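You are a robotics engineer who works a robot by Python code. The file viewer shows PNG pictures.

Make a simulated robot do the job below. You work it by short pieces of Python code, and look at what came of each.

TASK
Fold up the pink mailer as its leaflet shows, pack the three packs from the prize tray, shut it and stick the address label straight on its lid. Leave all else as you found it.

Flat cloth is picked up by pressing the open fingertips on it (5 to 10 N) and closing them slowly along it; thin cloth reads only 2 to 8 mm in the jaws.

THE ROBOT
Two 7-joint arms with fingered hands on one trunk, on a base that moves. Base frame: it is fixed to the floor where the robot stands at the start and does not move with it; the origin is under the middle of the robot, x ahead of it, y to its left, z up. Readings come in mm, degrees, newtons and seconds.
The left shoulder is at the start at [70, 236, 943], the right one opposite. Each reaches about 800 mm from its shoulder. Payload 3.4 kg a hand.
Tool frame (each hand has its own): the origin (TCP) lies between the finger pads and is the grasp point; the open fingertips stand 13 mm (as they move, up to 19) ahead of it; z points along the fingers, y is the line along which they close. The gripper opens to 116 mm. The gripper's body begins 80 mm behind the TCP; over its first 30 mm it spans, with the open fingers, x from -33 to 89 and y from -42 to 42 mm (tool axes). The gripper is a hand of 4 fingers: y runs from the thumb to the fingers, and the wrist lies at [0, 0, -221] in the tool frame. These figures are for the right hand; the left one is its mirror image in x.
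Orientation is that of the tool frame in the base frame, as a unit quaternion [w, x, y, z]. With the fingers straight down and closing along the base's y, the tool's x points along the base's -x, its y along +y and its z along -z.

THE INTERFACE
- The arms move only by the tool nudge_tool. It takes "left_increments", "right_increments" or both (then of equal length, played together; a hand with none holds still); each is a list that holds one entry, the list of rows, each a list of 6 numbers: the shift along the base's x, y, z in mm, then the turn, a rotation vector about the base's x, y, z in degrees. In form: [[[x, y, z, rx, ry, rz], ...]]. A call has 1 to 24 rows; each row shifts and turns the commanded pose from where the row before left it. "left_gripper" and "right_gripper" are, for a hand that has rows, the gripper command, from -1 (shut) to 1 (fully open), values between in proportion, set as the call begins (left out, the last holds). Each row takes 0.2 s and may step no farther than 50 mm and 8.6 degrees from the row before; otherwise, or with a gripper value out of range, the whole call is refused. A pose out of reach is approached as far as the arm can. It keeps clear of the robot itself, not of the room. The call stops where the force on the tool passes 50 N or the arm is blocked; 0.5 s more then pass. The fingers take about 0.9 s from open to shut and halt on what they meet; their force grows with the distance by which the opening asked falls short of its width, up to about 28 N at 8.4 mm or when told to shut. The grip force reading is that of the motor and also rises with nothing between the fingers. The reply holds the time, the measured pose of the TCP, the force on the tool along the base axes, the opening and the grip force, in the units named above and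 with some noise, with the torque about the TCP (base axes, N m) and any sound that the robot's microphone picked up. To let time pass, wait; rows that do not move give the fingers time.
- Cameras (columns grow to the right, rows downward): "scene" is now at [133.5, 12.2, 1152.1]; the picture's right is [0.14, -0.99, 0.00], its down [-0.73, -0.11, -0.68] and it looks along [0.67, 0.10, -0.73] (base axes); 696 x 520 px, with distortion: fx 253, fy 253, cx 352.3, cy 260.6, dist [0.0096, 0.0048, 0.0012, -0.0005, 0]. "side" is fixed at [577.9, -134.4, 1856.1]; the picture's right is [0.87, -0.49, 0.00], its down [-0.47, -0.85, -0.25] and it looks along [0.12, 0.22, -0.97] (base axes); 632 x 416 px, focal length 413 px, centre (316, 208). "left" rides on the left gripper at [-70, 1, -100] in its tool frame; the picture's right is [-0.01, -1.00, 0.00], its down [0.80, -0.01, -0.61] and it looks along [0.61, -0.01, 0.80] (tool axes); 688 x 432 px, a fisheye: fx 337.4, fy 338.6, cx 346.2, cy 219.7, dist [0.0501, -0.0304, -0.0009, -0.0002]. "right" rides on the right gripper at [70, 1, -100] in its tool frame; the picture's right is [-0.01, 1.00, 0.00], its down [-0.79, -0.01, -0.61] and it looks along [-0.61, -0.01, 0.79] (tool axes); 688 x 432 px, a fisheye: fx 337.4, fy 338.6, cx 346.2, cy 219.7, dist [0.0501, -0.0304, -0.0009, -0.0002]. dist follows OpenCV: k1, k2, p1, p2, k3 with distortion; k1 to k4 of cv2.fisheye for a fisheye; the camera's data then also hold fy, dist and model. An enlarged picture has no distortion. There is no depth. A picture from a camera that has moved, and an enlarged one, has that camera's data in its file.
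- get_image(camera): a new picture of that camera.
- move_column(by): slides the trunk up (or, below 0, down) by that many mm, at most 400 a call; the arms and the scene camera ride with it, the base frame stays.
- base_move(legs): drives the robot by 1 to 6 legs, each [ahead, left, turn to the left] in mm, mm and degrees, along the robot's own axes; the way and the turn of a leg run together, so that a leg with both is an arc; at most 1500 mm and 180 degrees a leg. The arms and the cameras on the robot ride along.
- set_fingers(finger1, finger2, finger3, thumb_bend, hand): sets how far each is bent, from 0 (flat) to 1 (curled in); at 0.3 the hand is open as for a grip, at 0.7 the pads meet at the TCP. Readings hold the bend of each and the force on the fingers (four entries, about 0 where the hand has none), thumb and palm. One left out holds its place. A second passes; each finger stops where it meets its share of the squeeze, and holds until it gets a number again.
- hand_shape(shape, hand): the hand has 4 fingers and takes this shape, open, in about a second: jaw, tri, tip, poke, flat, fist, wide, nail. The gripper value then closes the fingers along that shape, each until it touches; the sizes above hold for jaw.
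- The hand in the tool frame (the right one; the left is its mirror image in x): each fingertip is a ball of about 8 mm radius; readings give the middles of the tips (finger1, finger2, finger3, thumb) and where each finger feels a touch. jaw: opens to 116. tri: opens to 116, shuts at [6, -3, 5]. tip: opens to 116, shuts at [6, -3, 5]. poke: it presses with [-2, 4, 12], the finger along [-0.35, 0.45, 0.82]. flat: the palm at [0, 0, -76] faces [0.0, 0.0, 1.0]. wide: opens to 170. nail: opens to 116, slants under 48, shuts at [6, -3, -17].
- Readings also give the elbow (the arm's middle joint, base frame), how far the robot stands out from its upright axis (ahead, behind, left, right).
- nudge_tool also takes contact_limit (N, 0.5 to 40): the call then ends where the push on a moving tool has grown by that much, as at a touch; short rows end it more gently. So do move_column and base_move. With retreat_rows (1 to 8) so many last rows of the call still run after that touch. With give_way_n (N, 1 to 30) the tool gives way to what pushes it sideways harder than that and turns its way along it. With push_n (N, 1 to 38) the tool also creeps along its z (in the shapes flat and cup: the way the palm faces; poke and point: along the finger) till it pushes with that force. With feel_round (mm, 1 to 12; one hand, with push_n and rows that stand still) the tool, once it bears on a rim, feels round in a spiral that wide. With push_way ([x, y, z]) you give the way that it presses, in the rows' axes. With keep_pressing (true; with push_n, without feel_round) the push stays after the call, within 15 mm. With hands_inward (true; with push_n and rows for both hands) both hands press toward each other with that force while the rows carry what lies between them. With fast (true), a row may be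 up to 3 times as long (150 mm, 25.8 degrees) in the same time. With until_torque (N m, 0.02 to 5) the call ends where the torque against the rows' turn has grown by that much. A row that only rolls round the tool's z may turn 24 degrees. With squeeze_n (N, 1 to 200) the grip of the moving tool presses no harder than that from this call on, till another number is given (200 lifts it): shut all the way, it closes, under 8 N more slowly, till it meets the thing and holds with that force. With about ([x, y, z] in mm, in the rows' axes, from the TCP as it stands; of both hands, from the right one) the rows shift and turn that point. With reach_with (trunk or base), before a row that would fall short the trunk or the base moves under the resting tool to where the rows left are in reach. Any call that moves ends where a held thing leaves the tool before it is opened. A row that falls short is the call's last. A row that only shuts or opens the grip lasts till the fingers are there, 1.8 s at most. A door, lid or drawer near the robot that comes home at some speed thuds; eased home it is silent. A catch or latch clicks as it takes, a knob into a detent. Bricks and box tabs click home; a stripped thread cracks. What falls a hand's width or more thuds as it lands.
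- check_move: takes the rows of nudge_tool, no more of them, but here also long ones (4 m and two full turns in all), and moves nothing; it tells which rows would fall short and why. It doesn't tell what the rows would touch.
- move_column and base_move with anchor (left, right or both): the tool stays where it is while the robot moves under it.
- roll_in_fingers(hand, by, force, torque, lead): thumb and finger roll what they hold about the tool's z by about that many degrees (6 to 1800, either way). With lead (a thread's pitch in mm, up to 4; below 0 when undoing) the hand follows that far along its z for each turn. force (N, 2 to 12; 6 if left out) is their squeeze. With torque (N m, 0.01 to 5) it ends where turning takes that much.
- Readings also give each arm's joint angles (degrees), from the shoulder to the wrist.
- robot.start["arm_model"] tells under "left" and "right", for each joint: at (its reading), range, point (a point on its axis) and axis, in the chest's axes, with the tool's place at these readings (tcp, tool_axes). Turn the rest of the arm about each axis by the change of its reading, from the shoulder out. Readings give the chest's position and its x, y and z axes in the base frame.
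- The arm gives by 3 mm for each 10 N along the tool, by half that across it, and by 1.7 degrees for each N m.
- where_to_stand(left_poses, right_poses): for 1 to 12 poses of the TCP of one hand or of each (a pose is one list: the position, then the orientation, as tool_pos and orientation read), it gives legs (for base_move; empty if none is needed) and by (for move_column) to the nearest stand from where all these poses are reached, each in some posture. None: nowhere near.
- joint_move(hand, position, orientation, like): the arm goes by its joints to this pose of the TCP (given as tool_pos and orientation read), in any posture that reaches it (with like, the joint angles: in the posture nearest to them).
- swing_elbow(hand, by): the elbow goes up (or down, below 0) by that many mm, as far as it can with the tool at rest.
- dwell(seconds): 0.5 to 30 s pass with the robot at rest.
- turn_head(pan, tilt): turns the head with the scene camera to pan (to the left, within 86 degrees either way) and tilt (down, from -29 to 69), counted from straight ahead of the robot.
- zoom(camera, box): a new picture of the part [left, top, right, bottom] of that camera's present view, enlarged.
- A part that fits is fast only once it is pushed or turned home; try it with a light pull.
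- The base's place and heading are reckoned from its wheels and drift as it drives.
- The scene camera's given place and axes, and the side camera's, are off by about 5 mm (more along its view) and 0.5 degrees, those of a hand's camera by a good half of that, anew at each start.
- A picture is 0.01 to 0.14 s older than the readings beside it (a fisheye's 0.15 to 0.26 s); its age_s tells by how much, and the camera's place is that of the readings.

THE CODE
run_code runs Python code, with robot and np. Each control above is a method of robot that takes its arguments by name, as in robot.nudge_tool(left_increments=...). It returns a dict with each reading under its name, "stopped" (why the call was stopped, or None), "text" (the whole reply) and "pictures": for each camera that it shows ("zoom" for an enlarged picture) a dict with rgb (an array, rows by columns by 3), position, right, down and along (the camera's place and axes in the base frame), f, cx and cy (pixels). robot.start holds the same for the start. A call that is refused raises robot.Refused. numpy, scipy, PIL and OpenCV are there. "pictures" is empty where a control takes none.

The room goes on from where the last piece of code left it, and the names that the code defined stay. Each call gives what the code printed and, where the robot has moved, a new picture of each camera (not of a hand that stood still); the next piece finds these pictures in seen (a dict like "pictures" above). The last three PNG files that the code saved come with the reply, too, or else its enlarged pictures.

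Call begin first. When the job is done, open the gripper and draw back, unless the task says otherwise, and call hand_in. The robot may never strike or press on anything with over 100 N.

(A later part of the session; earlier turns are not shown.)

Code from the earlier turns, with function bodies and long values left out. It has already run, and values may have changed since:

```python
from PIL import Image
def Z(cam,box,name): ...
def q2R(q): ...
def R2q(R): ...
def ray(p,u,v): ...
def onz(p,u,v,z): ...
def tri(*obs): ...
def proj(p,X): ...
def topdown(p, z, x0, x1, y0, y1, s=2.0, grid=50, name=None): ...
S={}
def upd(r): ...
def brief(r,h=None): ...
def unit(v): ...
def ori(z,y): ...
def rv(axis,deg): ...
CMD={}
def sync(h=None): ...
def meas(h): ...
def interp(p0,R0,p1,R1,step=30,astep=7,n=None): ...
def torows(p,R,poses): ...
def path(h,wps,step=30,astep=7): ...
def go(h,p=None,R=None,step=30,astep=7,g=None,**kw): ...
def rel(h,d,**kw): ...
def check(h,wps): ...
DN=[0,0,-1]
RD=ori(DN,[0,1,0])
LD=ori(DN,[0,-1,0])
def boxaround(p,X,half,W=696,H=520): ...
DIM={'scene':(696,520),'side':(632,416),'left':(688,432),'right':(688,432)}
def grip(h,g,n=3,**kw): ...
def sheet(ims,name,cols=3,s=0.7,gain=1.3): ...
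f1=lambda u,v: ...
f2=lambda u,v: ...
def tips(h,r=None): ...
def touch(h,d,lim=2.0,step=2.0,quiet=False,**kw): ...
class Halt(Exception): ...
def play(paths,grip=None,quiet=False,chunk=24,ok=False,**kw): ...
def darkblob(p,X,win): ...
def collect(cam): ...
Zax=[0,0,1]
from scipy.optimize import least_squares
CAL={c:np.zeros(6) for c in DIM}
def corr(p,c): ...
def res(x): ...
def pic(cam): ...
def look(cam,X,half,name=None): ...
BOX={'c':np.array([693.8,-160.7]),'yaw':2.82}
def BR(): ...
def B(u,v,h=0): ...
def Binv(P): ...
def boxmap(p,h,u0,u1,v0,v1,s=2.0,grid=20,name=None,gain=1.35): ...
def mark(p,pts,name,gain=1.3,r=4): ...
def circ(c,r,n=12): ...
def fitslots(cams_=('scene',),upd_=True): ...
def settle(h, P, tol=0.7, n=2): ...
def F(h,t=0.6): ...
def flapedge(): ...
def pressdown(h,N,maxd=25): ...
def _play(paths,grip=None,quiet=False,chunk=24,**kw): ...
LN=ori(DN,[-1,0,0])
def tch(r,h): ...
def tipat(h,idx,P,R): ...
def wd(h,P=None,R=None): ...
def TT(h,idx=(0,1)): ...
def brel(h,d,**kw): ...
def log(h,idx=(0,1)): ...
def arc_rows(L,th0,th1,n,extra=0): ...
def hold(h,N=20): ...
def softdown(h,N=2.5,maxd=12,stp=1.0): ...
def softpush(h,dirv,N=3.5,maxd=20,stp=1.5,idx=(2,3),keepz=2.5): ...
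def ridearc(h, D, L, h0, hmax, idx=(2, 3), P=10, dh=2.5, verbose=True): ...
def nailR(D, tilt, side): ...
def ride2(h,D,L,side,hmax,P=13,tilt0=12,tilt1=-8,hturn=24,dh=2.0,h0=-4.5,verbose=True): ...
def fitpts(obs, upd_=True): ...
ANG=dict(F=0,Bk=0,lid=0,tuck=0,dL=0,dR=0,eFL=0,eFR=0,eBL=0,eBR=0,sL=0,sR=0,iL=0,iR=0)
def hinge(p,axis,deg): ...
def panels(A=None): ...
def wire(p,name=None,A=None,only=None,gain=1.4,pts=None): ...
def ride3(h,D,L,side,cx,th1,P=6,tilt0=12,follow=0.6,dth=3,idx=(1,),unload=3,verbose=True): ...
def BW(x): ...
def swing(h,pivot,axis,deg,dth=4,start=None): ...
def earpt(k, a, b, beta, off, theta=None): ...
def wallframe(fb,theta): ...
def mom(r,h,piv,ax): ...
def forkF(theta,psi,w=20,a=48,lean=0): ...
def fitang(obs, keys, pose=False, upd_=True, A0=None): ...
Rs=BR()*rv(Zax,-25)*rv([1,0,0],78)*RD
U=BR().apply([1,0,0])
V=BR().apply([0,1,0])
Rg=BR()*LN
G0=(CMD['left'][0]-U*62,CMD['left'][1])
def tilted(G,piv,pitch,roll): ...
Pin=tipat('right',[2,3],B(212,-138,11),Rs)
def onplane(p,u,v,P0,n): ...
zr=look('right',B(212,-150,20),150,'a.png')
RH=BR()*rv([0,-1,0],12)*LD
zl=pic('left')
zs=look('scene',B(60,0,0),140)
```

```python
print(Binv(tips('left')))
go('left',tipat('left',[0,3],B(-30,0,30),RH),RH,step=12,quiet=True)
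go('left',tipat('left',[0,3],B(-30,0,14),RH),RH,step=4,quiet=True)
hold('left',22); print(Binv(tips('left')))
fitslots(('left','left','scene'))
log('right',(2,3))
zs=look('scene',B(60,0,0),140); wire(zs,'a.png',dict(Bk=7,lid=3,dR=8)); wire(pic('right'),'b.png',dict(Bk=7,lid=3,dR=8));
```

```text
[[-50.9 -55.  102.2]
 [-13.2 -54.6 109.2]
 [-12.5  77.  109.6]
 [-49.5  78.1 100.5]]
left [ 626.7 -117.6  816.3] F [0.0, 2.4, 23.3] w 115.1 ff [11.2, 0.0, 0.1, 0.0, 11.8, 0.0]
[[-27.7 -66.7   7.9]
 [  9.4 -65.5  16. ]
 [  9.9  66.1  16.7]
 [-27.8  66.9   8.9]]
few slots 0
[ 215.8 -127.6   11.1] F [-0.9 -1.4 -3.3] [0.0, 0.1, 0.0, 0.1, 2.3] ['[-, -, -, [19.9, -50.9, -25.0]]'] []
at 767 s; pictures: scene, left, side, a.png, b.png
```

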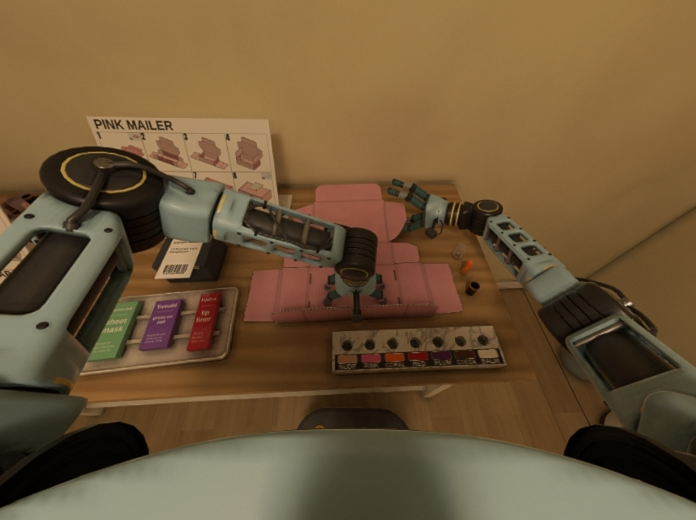

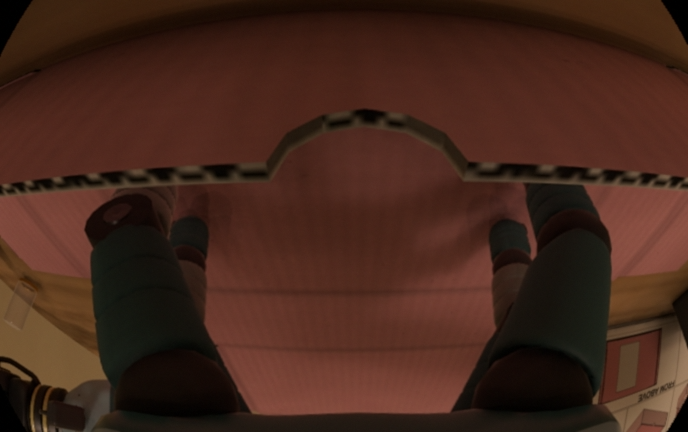

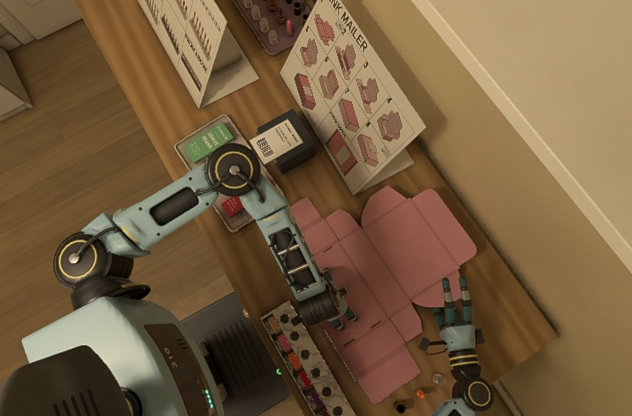

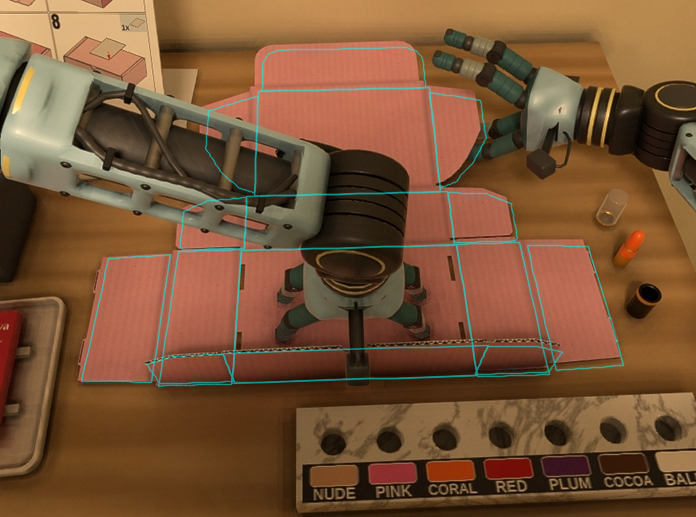

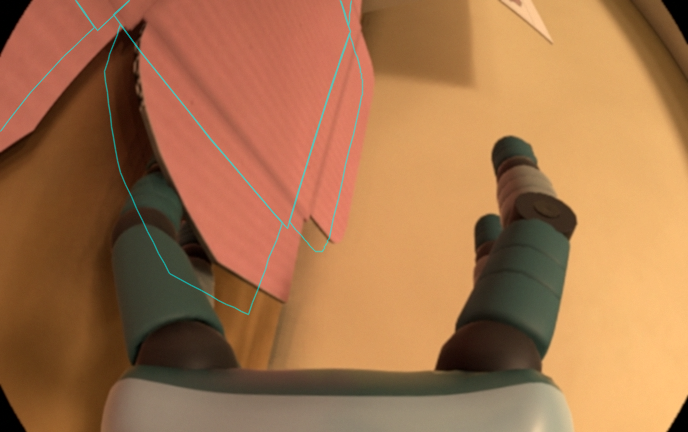

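```python
BOX['yaw']+=0.6; U=BR().apply([1,0,0]);V=BR().apply([0,1,0])
print(Binv(tips('right')))
def backpose(th,r=128,v=-118):
    yaw=np.interp(th,[0,30,80],[-25,-20,3]); R=BR()*rv(Zax,yaw)*rv([1,0,0],78)*RD
    t=np.radians(th); return (tipat('right',[3],B(75+r*np.cos(t),v,1.5+r*np.sin(t)),R),R)
for t0 in (8,28):
    play({'right':path('right',[backpose(t) for t in np.arange(t0,t0+20,4)],step=8)},quiet=True); log('right',(3,)); print(S['left_ft_force'])
zs=look('scene',B(60,0,60),140); wire(zs,'a.png',dict(Bk=42,lid=12,dR=22));
```

```text
[[ 209.5  -96.9  140.3]
 [ 243.9 -113.7  139.4]
 [ 231.9 -138.    11.2]
 [ 197.1 -121.6   11.1]]
[ 191.8 -119.3   52.9] F [ 0.3 -1.1 -3.1] [0.0, 0.0, 0.0, 0.0, 2.9] ['[-, -, -, [23.0, -53.2, -19.8]]'] []
[-1.5, 3.2, 23.3]
[ 169.1 -120.5   89.4] F [ 0.6 -1.3 -2.8] [0.0, 0.1, 0.1, 0.0, 3.1] ['[-, -, -, [23.9, -60.8, 4.9]]'] []
[-1.1, 3.7, 22.7]
at 772 s; pictures: scene, right, side, a.png
```

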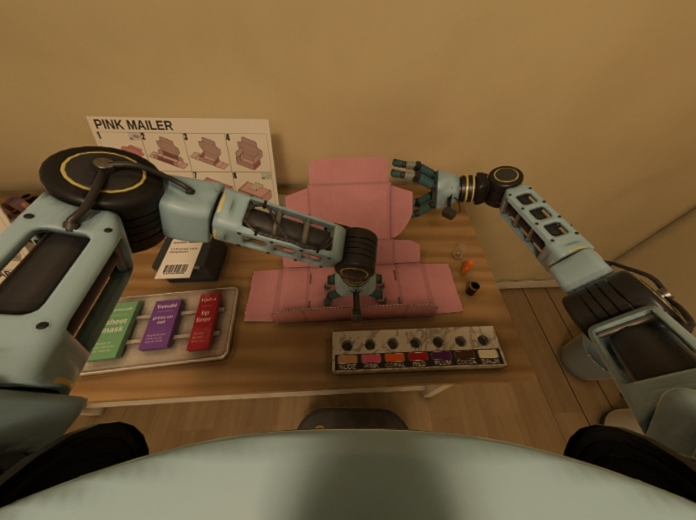

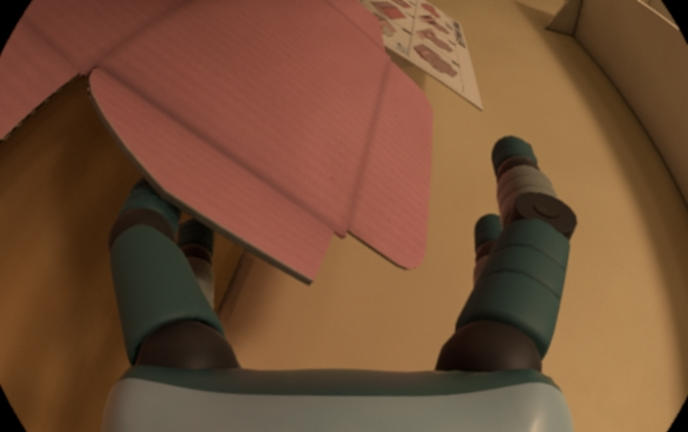

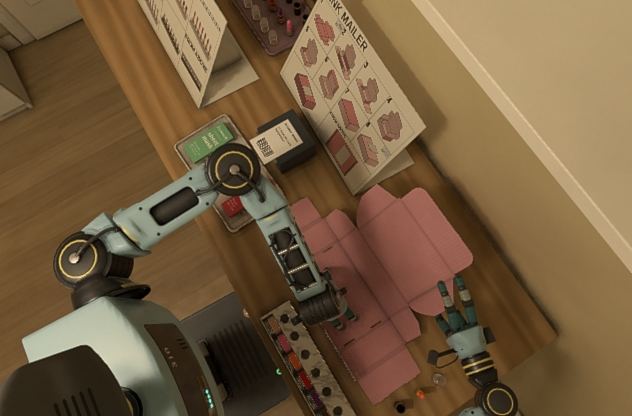

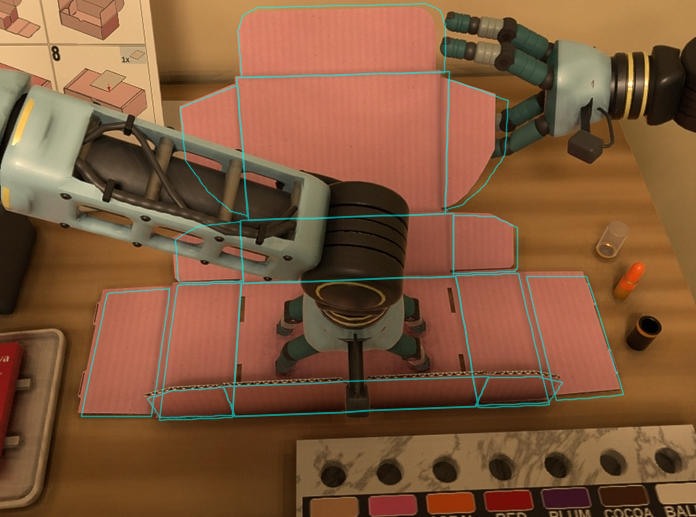

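```python
def backpose(th,r=126,v=-119):
    yaw=np.interp(th,[0,30,80],[-25,-20,3]); tl=np.interp(th,[44,52],[78,92]); R=BR()*rv(Zax,yaw)*rv([1,0,0],tl)*RD
    t=np.radians(th); return (tipat('right',[3],B(75+r*np.cos(t),v,1.5+r*np.sin(t)),R),R)
play({'right':path('right',[backpose(t) for t in np.arange(46,66,3)],step=8,astep=4)},quiet=True); log('right',(3,)); print(S['left_ft_force'],Binv(tips('right')))
play({'right':path('right',[backpose(t) for t in np.arange(66,86,3)],step=8,astep=4)},quiet=True); log('right',(3,)); print(S['left_ft_force'])
zs=look('scene',B(40,0,100),170); wire(zs,'a.png',dict(Bk=82,lid=14,dR=35));
```

```text
[ 132.1 -120.5  115.8] F [ 0.7 -1.1 -1.7] [0.0, 0.1, 0.0, 0.1, 2.5] ['[-, -, -, [23.9, -63.2, 7.2]]'] []
[-2.1, 3.4, 23.2] [[ 131.3 -123.1  248.1]
 [ 169.3 -126.2  247.4]
 [ 170.5 -122.3  116.5]
 [ 132.1 -120.5  115.8]]
[  90.5 -118.5  128. ] F [ 2.5 -1.5 -1.4] [0.0, 0.0, 0.0, 0.1, 2.3] ['[-, -, -, [25.1, -68.8, 9.0]]'] []
[-1.6, 3.4, 21.7]
at 776 s; pictures: scene, right, side, a.png
```

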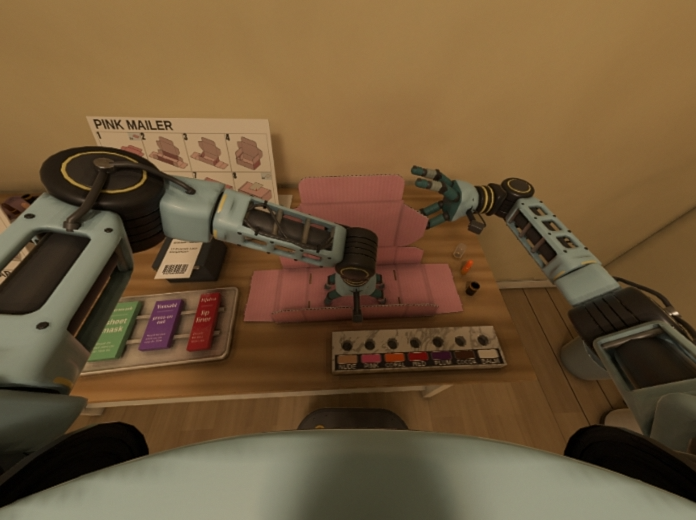

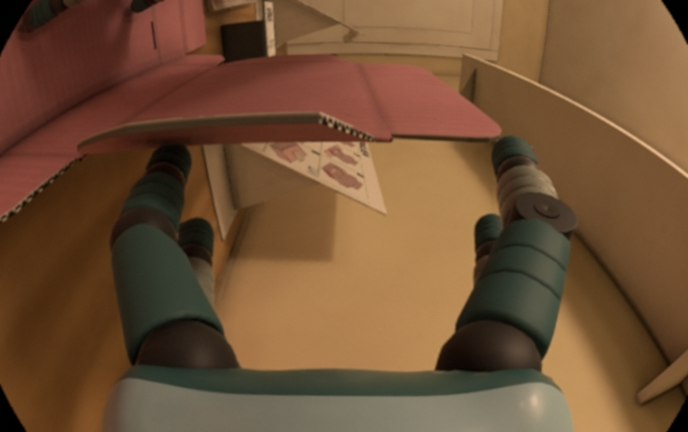

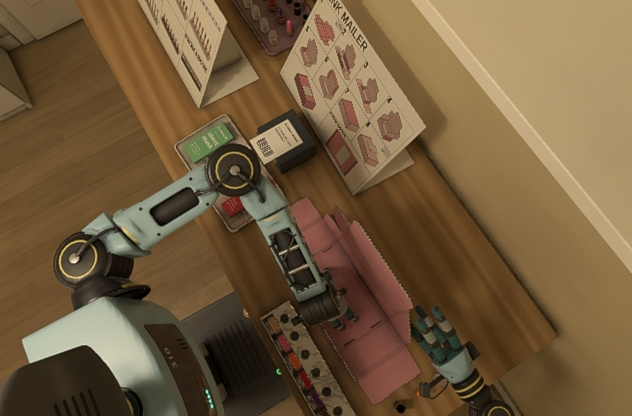

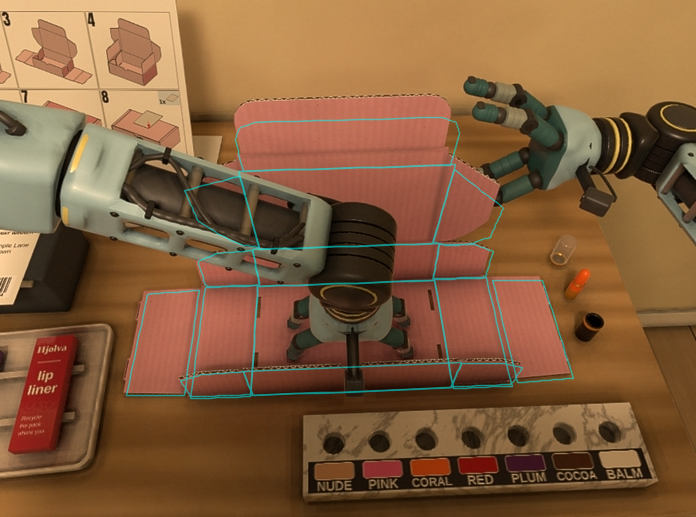

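```python
def Rb(yaw,tl,roll): return BR()*rv([0,1,0],roll)*rv(Zax,yaw)*rv([1,0,0],tl)*RD
def wallpush(th,a=56,v=-94,off=9.5,R=None):
    H,ea,nw=wallframe(1,th); return (tipat('right',[3],BW(H+ea*a-nw*off+[0,v,0]),R),R)
R1=Rb(4,90,12)
wps=[(tipat('right',[3],B(93,-119,126),R1),R1),(tipat('right',[3],B(93,-94,120),R1),R1),(tipat('right',[3],B(95,-94,80),R1),R1),wallpush(80,R=R1)]
print([round(wd('right',*w)) for w in wps]); check('right',wps+[wallpush(130,R=R1)])
for w in wps:
    play({'right':path('right',[w],step=6,astep=3)},quiet=True); log('right',(3,))
zs=look('scene',B(40,0,100),170); wire(zs,'a.png',dict(Bk=80,lid=0,dR=10));
```

```text
[548, 545, 562, 572]
right every row is in reach
right fingertips at the last pose, as now bent (base frame): [[715.0, -210.0, 978.0], [752.0, -206.0, 970.0], [724.0, -207.0, 841.0], [687.0, -211.0, 849.0]]
[  93.4 -119.1  125.3] F [ 1.9 -0.7  0.7] [0.0, 0.0, 0.0, 0.1, 1.4] ['[-, -, -, [23.3, -71.7, 9.8]]'] []
[  93.6 -102.3  120.3] F [  3.2 -12.6   5.5] [0.1, 0.1, 0.0, 0.0, 14.0] ['[-, -, -, [24.0, -72.9, 10.0]]'] []
[  96.4 -101.9   81.1] F [  3.2 -12.6   6.5] [0.1, 0.0, 0.0, 0.0, 14.8] ['[-, -, -, [23.0, -71.8, 9.5]]'] []
[ 95.5 -94.9  54.9] F [2.3 0.7 0.6] [0.1, 0.0, 0.0, 0.1, 2.0] ['[-, -, -, [25.0, -65.8, 4.3]]'] []
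at 783 s; pictures: scene, right, side, a.png
```

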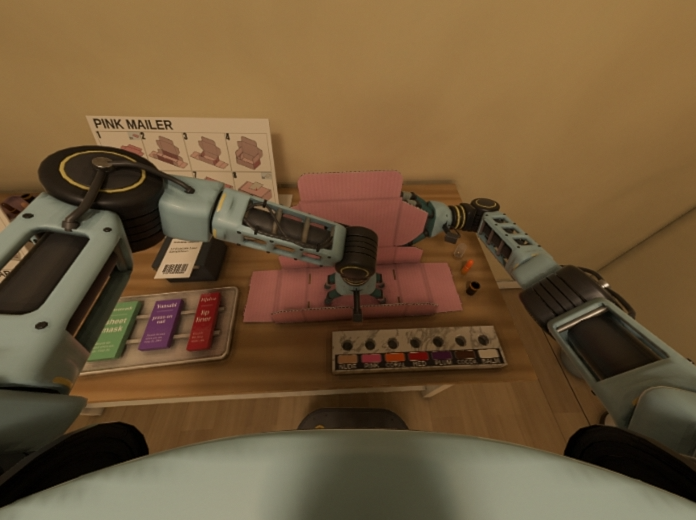

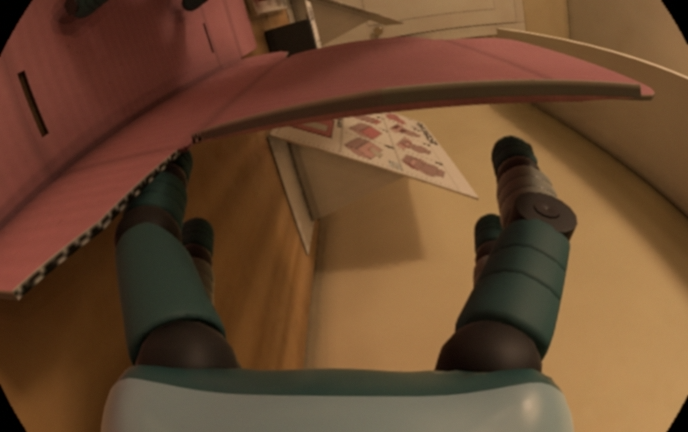

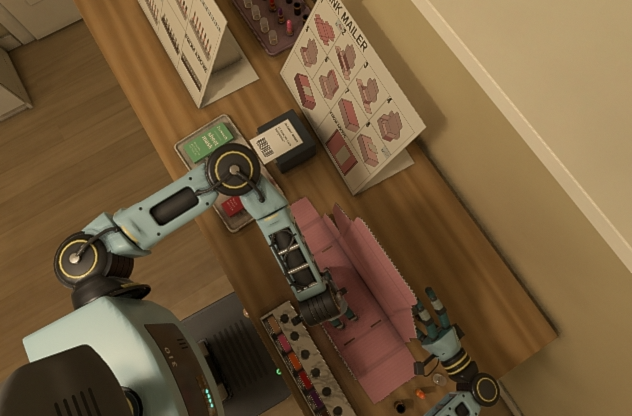

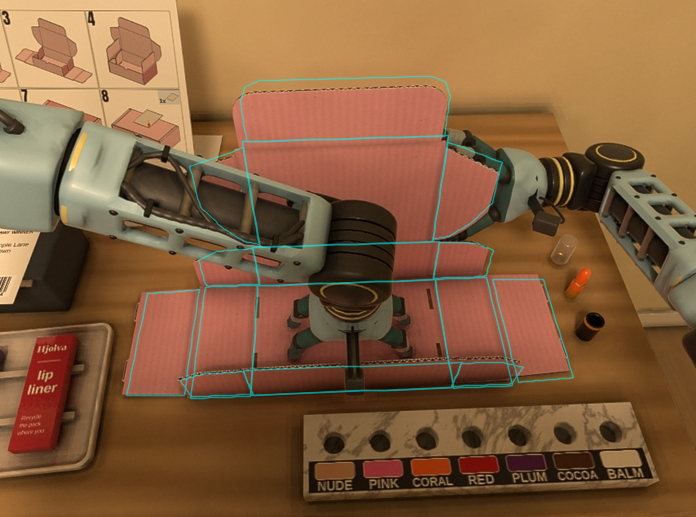

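```python
ims=[]
for th in (92,104,114,122):
    R=Rb(6,90,12+(th-80)*0.2)
    play({'right':path('right',[wallpush(th,R=R)],step=4,astep=3)},quiet=True); log('right',(3,)); print('   ',S['left_ft_force'],S['left_finger forces'])
zs=look('scene',B(20,0,100),170); wire(zs,'a.png',dict(Bk=118,lid=0,dR=10))
zd=look('side',B(20,-50,60),110); wire(zd,'b.png',dict(Bk=118,lid=0,dR=10)); wire(pic('right'),'c.png',dict(Bk=118,lid=0,dR=10));
```

```text
[ 86.  -94.4  56.5] F [ 3.6  1.  -1.5] [0.1, 0.1, 0.0, 0.0, 3.5] ['[-, -, -, [23.0, -72.7, 8.0]]'] []
    [-2.1, -0.6, 22.7] [10.6, 0.1, 0.0, 0.0, 12.2, 0.0]
[ 73.6 -95.4  60.9] F [ 3.  -0.  -0.9] [0.0, 0.1, 0.0, 0.0, 3.2] ['[-, -, -, [22.5, -72.2, 11.3]]'] []
    [-2.4, 0.5, 23.6] [10.7, 0.0, 0.0, 0.1, 12.6, 0.0]
[ 64.7 -93.3  57.4] F [ 6.9 -2.1  4.2] [0.0, 0.0, 0.0, 0.0, 8.0] ['[-, -, -, [22.9, -71.5, 12.2]]'] []
    [-1.7, 1.0, 23.3] [10.7, 0.0, 0.1, 0.0, 12.1, 0.0]
[ 57.6 -94.7  54.2] F [9.  0.9 4.8] [0.0, 0.0, 0.1, 0.0, 9.9] ['[-, -, -, [22.8, -72.2, 11.1]]'] []
    [-2.3, -0.9, 22.4] [9.2, 0.0, 0.1, 0.1, 13.1, 0.0]
at 788 s; pictures: scene, right, side, a.png, b.png, c.png
```

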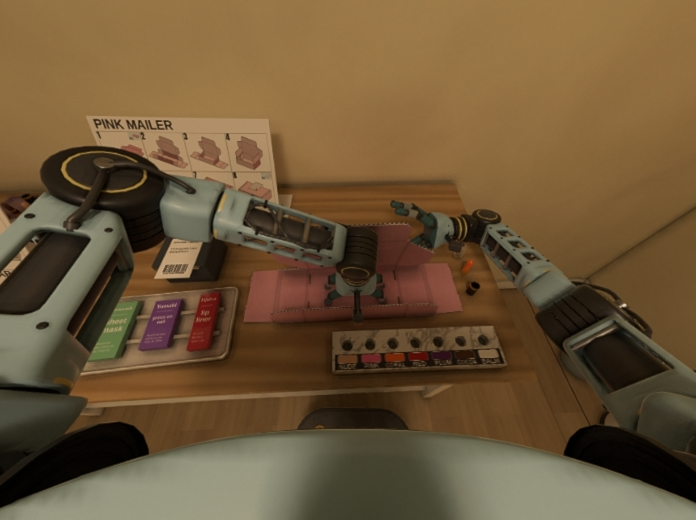

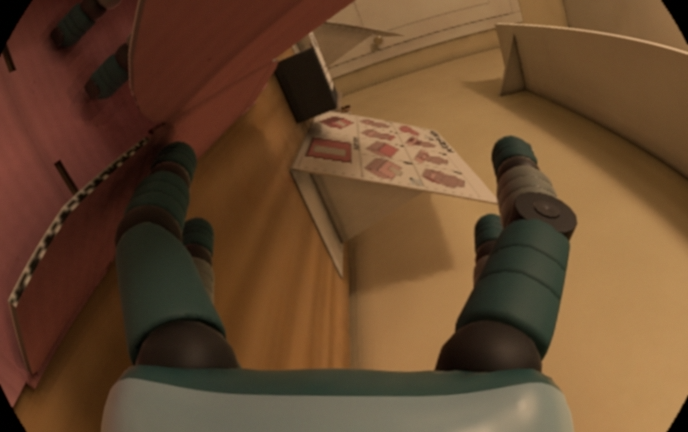

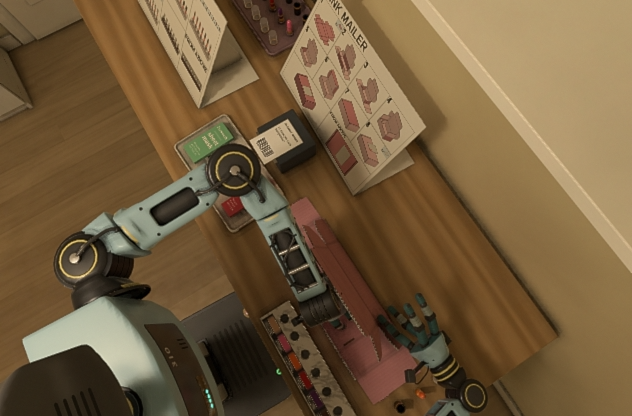

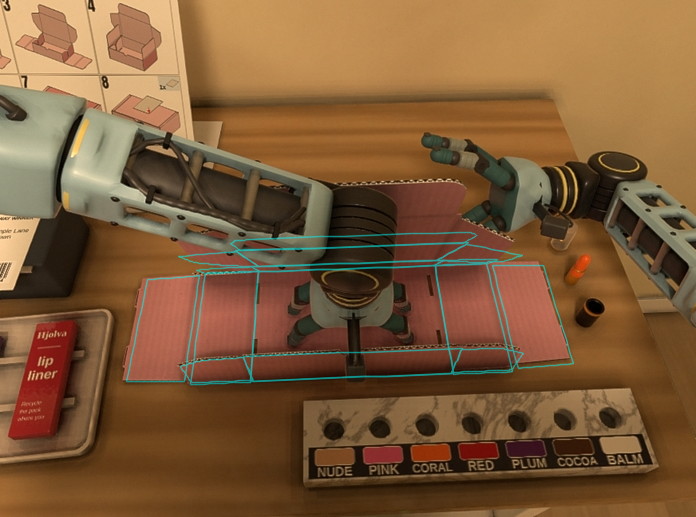

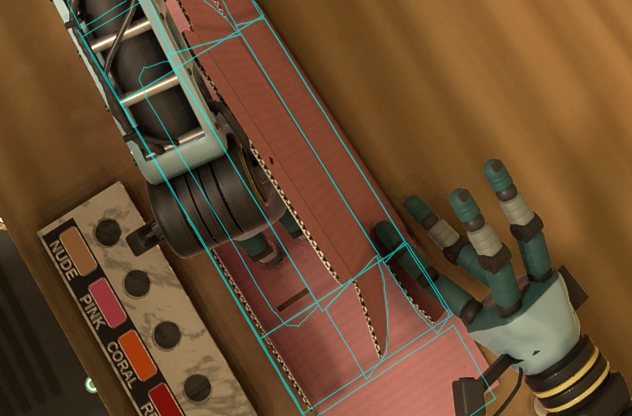

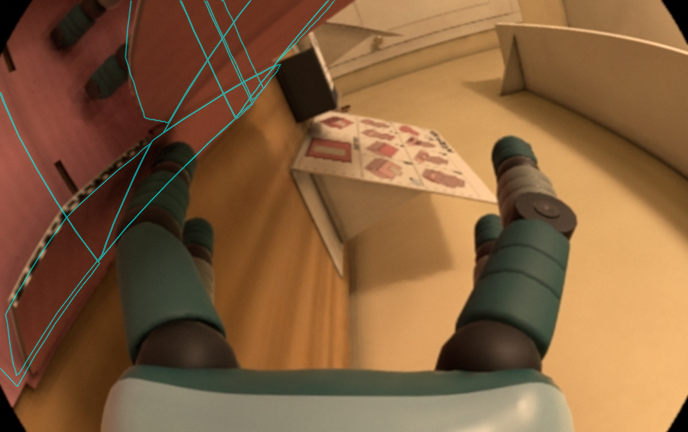

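```python
for th in (126,130):
    R=Rb(6,90,12+(th-80)*0.2)
    play({'right':path('right',[wallpush(th,R=R)],step=3,astep=3)},quiet=True); log('right',(3,)); print('   ',S['left_ft_force'],S['left_finger forces'])
wire(pic('right'),'c.png',dict(Bk=128,lid=-20,dR=10));
play({'right':path('right',[wallpush(th,R=Rb(6,90,12+(th-80)*0.2)) for th in (120,110,100,90,80,74)],step=4,astep=3)},quiet=True); log('right',(3,))
go('right',tipat('right',[3],B(100,-215,90),Rb(0,85,10)),Rb(0,85,10),step=12,quiet=True)
zs=look('scene',B(20,0,100),170); wire(zs,'a.png',dict(Bk=90,lid=0,dR=10))
zr=pic('right'); wire(zr,'b.png',dict(Bk=90,lid=0,dR=10));
```

```text
[ 52.8 -93.6  48.7] F [10.3 -0.4  5.2] [0.1, 0.1, 0.0, 0.0, 11.3] ['[-, -, -, [23.6, -73.6, 9.7]]'] []
    [-1.3, 1.7, 22.2] [10.5, 0.0, 0.1, 0.1, 11.4, 0.1]
[ 50.7 -96.   53.1] F [9.6 2.  2.9] [0.0, 0.0, 0.0, 0.0, 9.1] ['[-, -, -, [24.3, -75.2, 9.5]]'] []
    [-3.8, -0.9, 23.3] [9.0, 0.0, 0.1, 0.1, 13.6, 0.0]
[100.9 -93.4  52.8] F [ 0.3  0.6 -0.1] [0.0, 0.0, 0.0, 0.0, 0.0] [] []
at 798 s; pictures: scene, right, side, c.png, a.png, b.png
```

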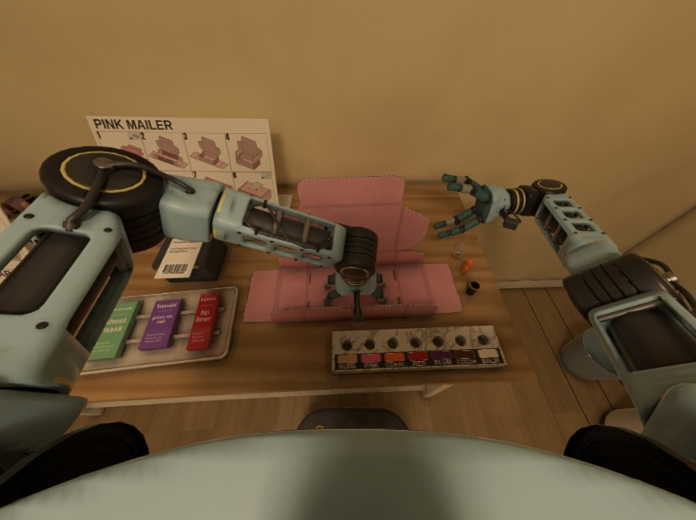

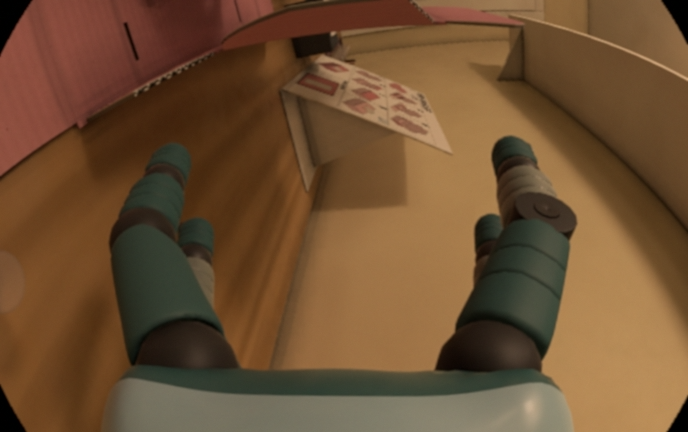

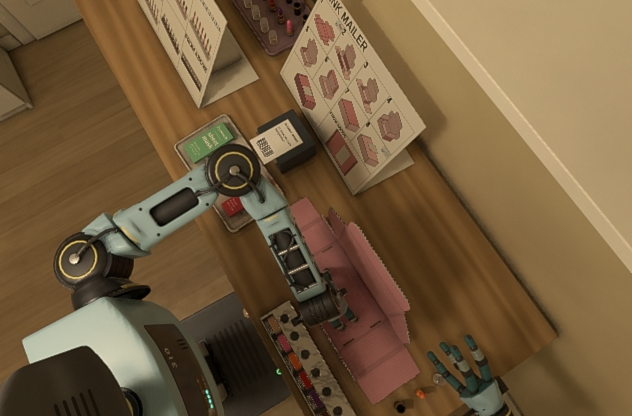

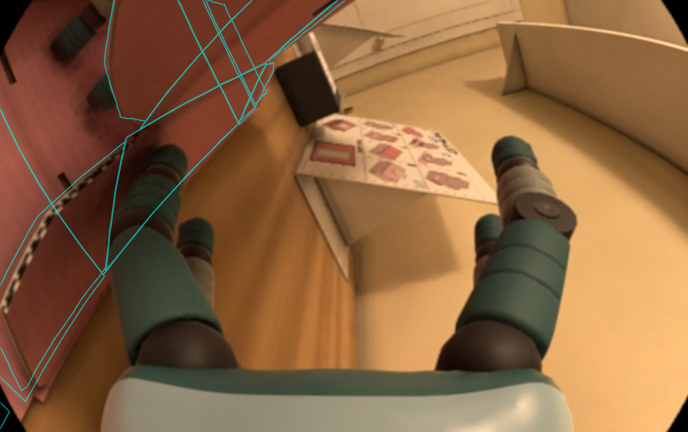

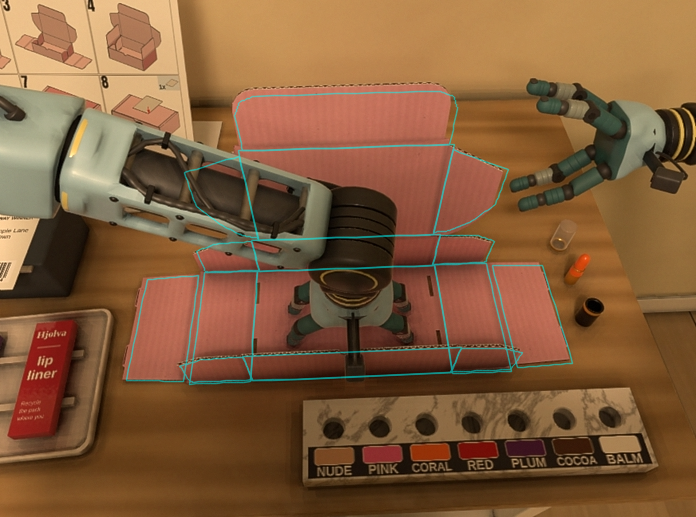

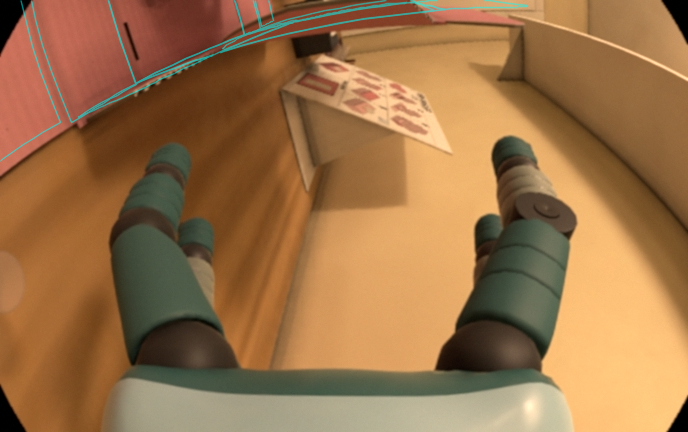

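```python
go('left',CMD['left'][0]-CMD['left'][1].apply([0,0,18]),step=5,quiet=True)
go('left',CMD['left'][0]+[0,0,110],step=20,quiet=True)
play({'left':path('left',[([570,170,1010],LD)]),'right':path('right',[([700,-450,1000],Rb(0,45,0)),([620,-470,1000],RD)])},quiet=True)
fitslots(('scene','scene','scene'))
ANG.update(Bk=88,lid=0,dR=12)
zs=look('scene',B(0,0,60),130); wire(zs,'a.png')
zd=look('side',B(0,0,60),125); wire(zd,'b.png');
```

```text
few slots 0
at 805 s; pictures: scene, right, left, side, a.png, b.png
```

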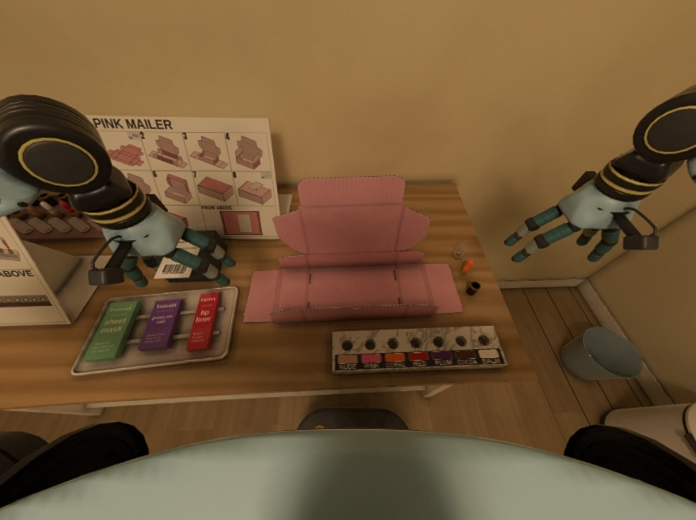

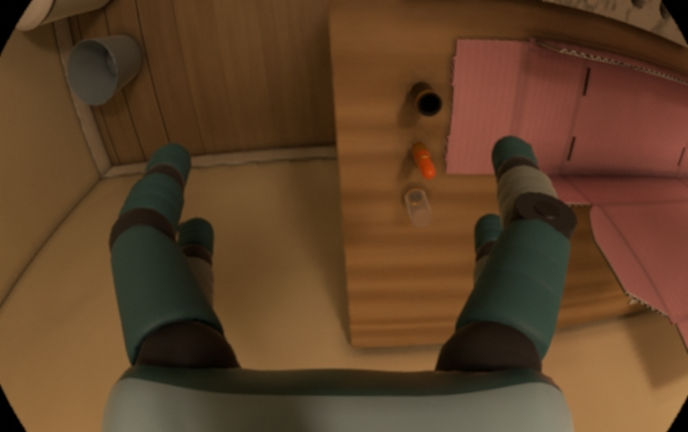

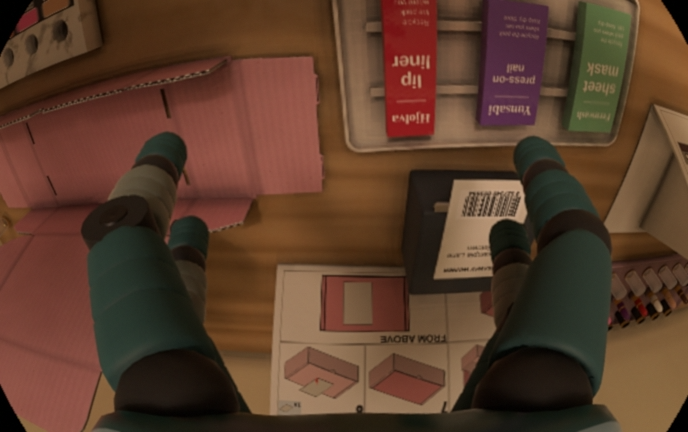

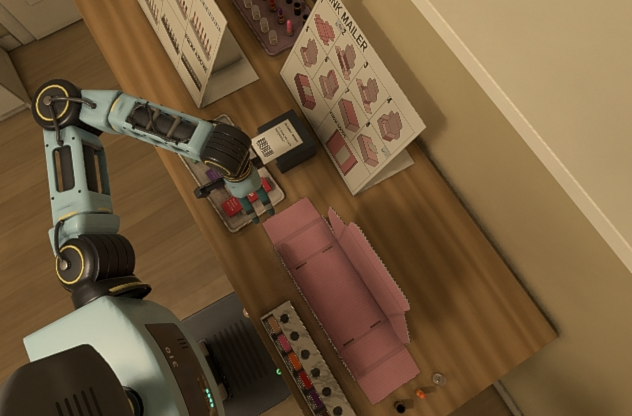

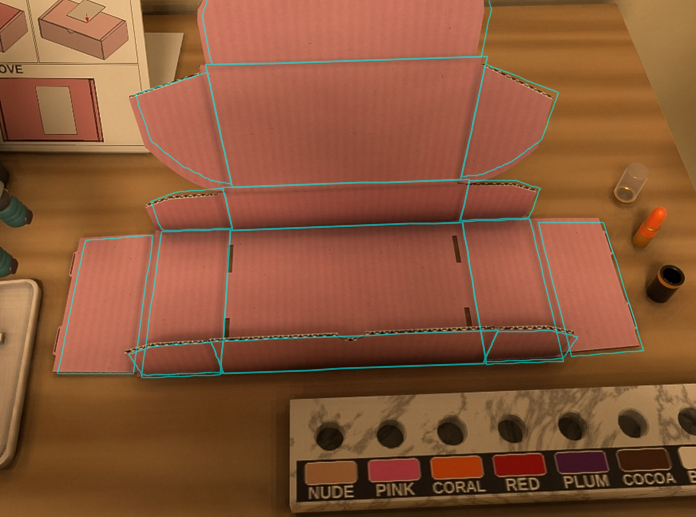

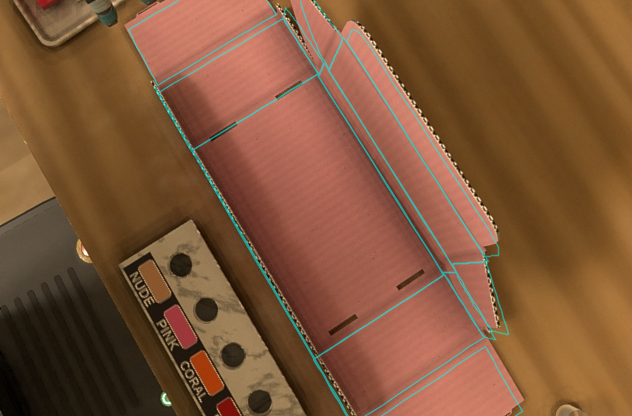

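```python
fitang([(zs,79,237,'iL',2),(zs,53,371,'iL',1),(zs,599,218,'iR',2),(zs,640,345,'iR',1),(zs,213,339,'F',1),(zs,497,326,'F',2),(zs,228,187,'Bk',1),(zs,466,180,'Bk',2),(zs,205,64,'lid',1),(zs,484,56,'lid',2)],['F','Bk','lid'],pose=True)
SIDE=np.zeros(3)
def sidecorr(p,s):
    Rk=rv(Zax,s[2]); c=np.array([650,-120,0.]); q=dict(p)
    q['position']=c+Rk.apply(p['position']-c)+[s[0],s[1],0]
    for k in ('right','down','along'): q[k]=Rk.apply(p[k])
    return q
def regside(p,obs):
    # p already carries SIDE ; obs (u,v,worldpoint)
    global SIDE
    def rs(s):
        q=sidecorr(p,s); return np.concatenate([onz(q,u,v,X[2])[:2]-X[:2] for u,v,X in obs])
    s=least_squares(rs,np.zeros(3)); SIDE=SIDE+s.x; print('side',SIDE.round(2).tolist(),np.abs(s.fun).max().round(1))
def fix(p,cam):
    p=corr(p,CAL[cam]); return sidecorr(p,SIDE) if cam=='side' else p
def pic(cam): return fix(robot.get_image(camera=cam)['pictures'][cam],cam)
def look(cam,X,half,name=None):
    p=pic(cam)
    z=fix(robot.zoom(camera=cam,box=boxaround(p,X,half,*DIM[cam]))['pictures']['zoom'],cam)
    if name: Image.fromarray(np.clip(z['rgb']*1.3,0,255).astype(np.uint8)).save(name)
    return z
regside(zd,[(289,89,B(39.4,109.5,2.8)),(223,131,B(-39.4,109.5,2.8)),(410,280,B(39.4,-109.5,2.8)),(343,324,B(-39.4,-109.5,2.8))])
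zd=look('side',B(0,0,60),125); wire(zd,'b.png'); wire(zs,'a.png');
```

```text
fit {'F': 89.1, 'Bk': 91.1, 'lid': -3.4, 'x': 640.1, 'y': -116.4, 'yaw': 2.4} err 6.6
side [-0.77, -5.55, -0.48] 0.8
at 805 s; pictures: b.png, a.png
```

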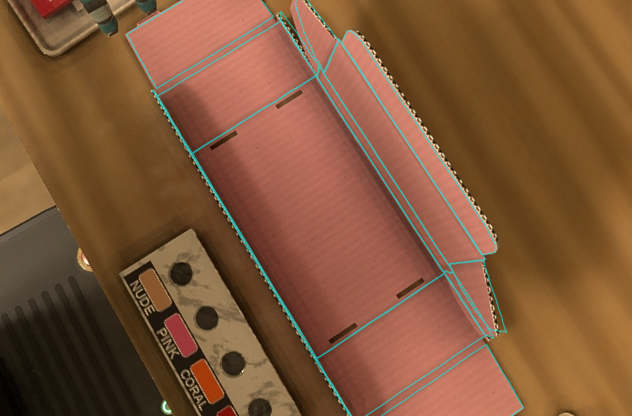

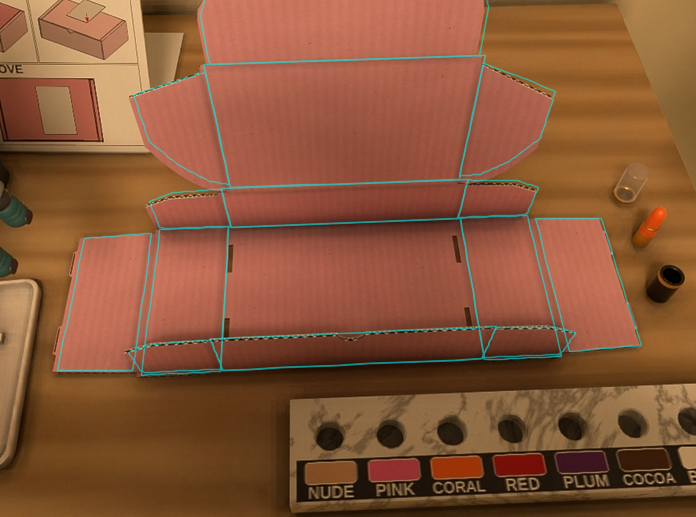

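```python
U=BR().apply([1,0,0]);V=BR().apply([0,1,0])
SG={'left':1,'right':-1}; D0={'left':LD,'right':RD}
def gohold(h,u,v,N=18,g=0.45,R=None):
    R=BR()*D0[h] if R is None else R
    play({h:path(h,[(B(u-10,v,150),R),(B(u,v,90),R)],step=25)},grip={h:g},quiet=True)
    go(h,B(u,v,20),R,step=12,quiet=True); hold(h,N)
def unhold(h,dz=130):
    sync(h); rel(h,[0,0,15],step=5,quiet=True); rel(h,[-8,0,dz],step=25,quiet=True)
def backear_pose(h,beta,b=50,a=36,off=9.0):
    s=SG[h]; k='B'+('L' if s>0 else 'R')
    yaw=np.interp(beta,[10,100],[0,42])
    R=BR()*rv(Zax,s*yaw)*rv([1,0,0],-s*55)*D0[h]
    c=np.array([-19*s,0,5.])   # near pair
    return (BW(earpt(k,a,b,beta,-off))-R.apply(c),R)
gohold('right',-5,-35)
w0=backear_pose('left',-12,b=55)
wps=[(B(60,260,150),w0[1]),(w0[0]+V*45+[0,0,10],w0[1]),w0]
print([round(wd('left',*w)) for w in wps]); check('left',wps+[backear_pose('left',b) for b in (30,60,90,125)]);
```

```text
right [ 638.8 -152.8  815.1] F [0.2, -1.8, 16.9] w 83.7 ff [8.1, 0.1, 5.4, 0.1, 3.2, 0.0]
[450, 511, 504]
left every row is in reach
left fingertips at the last pose, as now bent (base frame): [[693.0, -49.0, 883.0], [720.0, -23.0, 882.0], [666.0, 32.0, 775.0], [640.0, 4.0, 774.0]]
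at 814 s; pictures: scene, right, side
```

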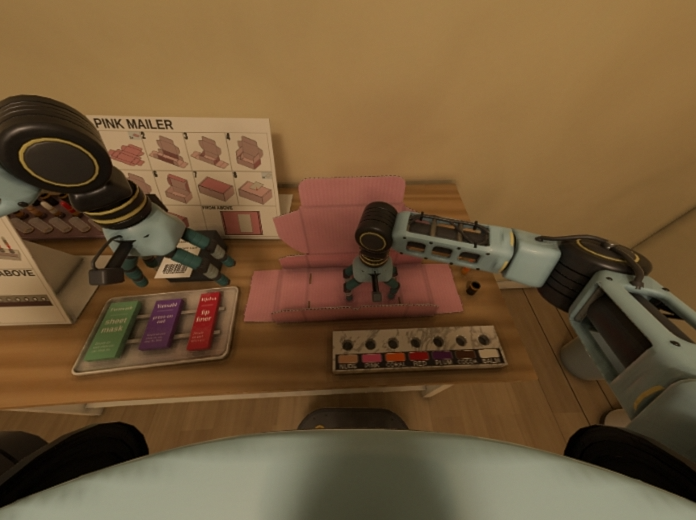

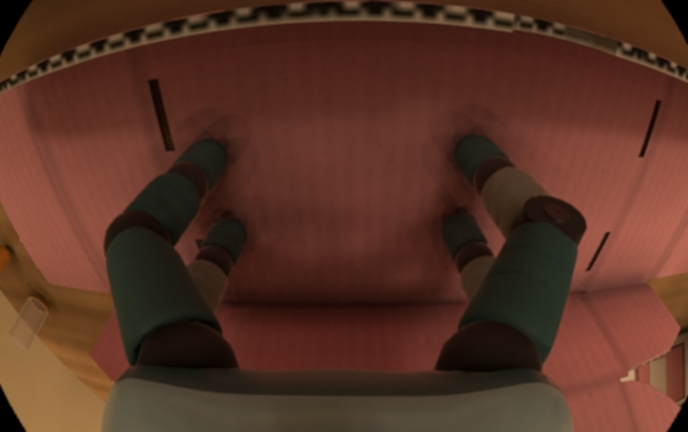

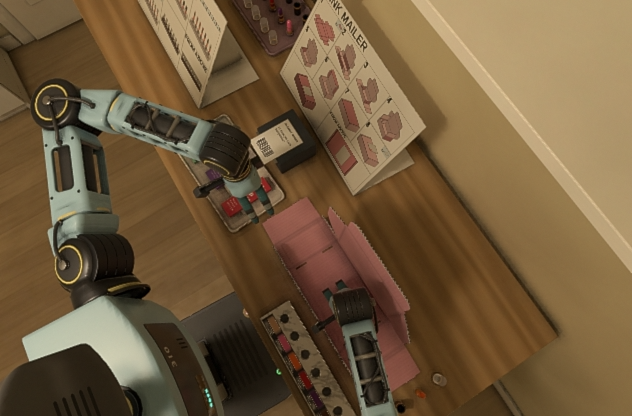

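```python
go('left',[560,60,1080],LD,quiet=True)
zA=look('side',[660,300,860],75,'a.png')
zB=look('left',[690,300,860],110,'b.png')
zC_=look('scene',[660,300,860],85,'c.png')
```

```text
at 816 s; pictures: scene, left, side, a.png, b.png, c.png
```

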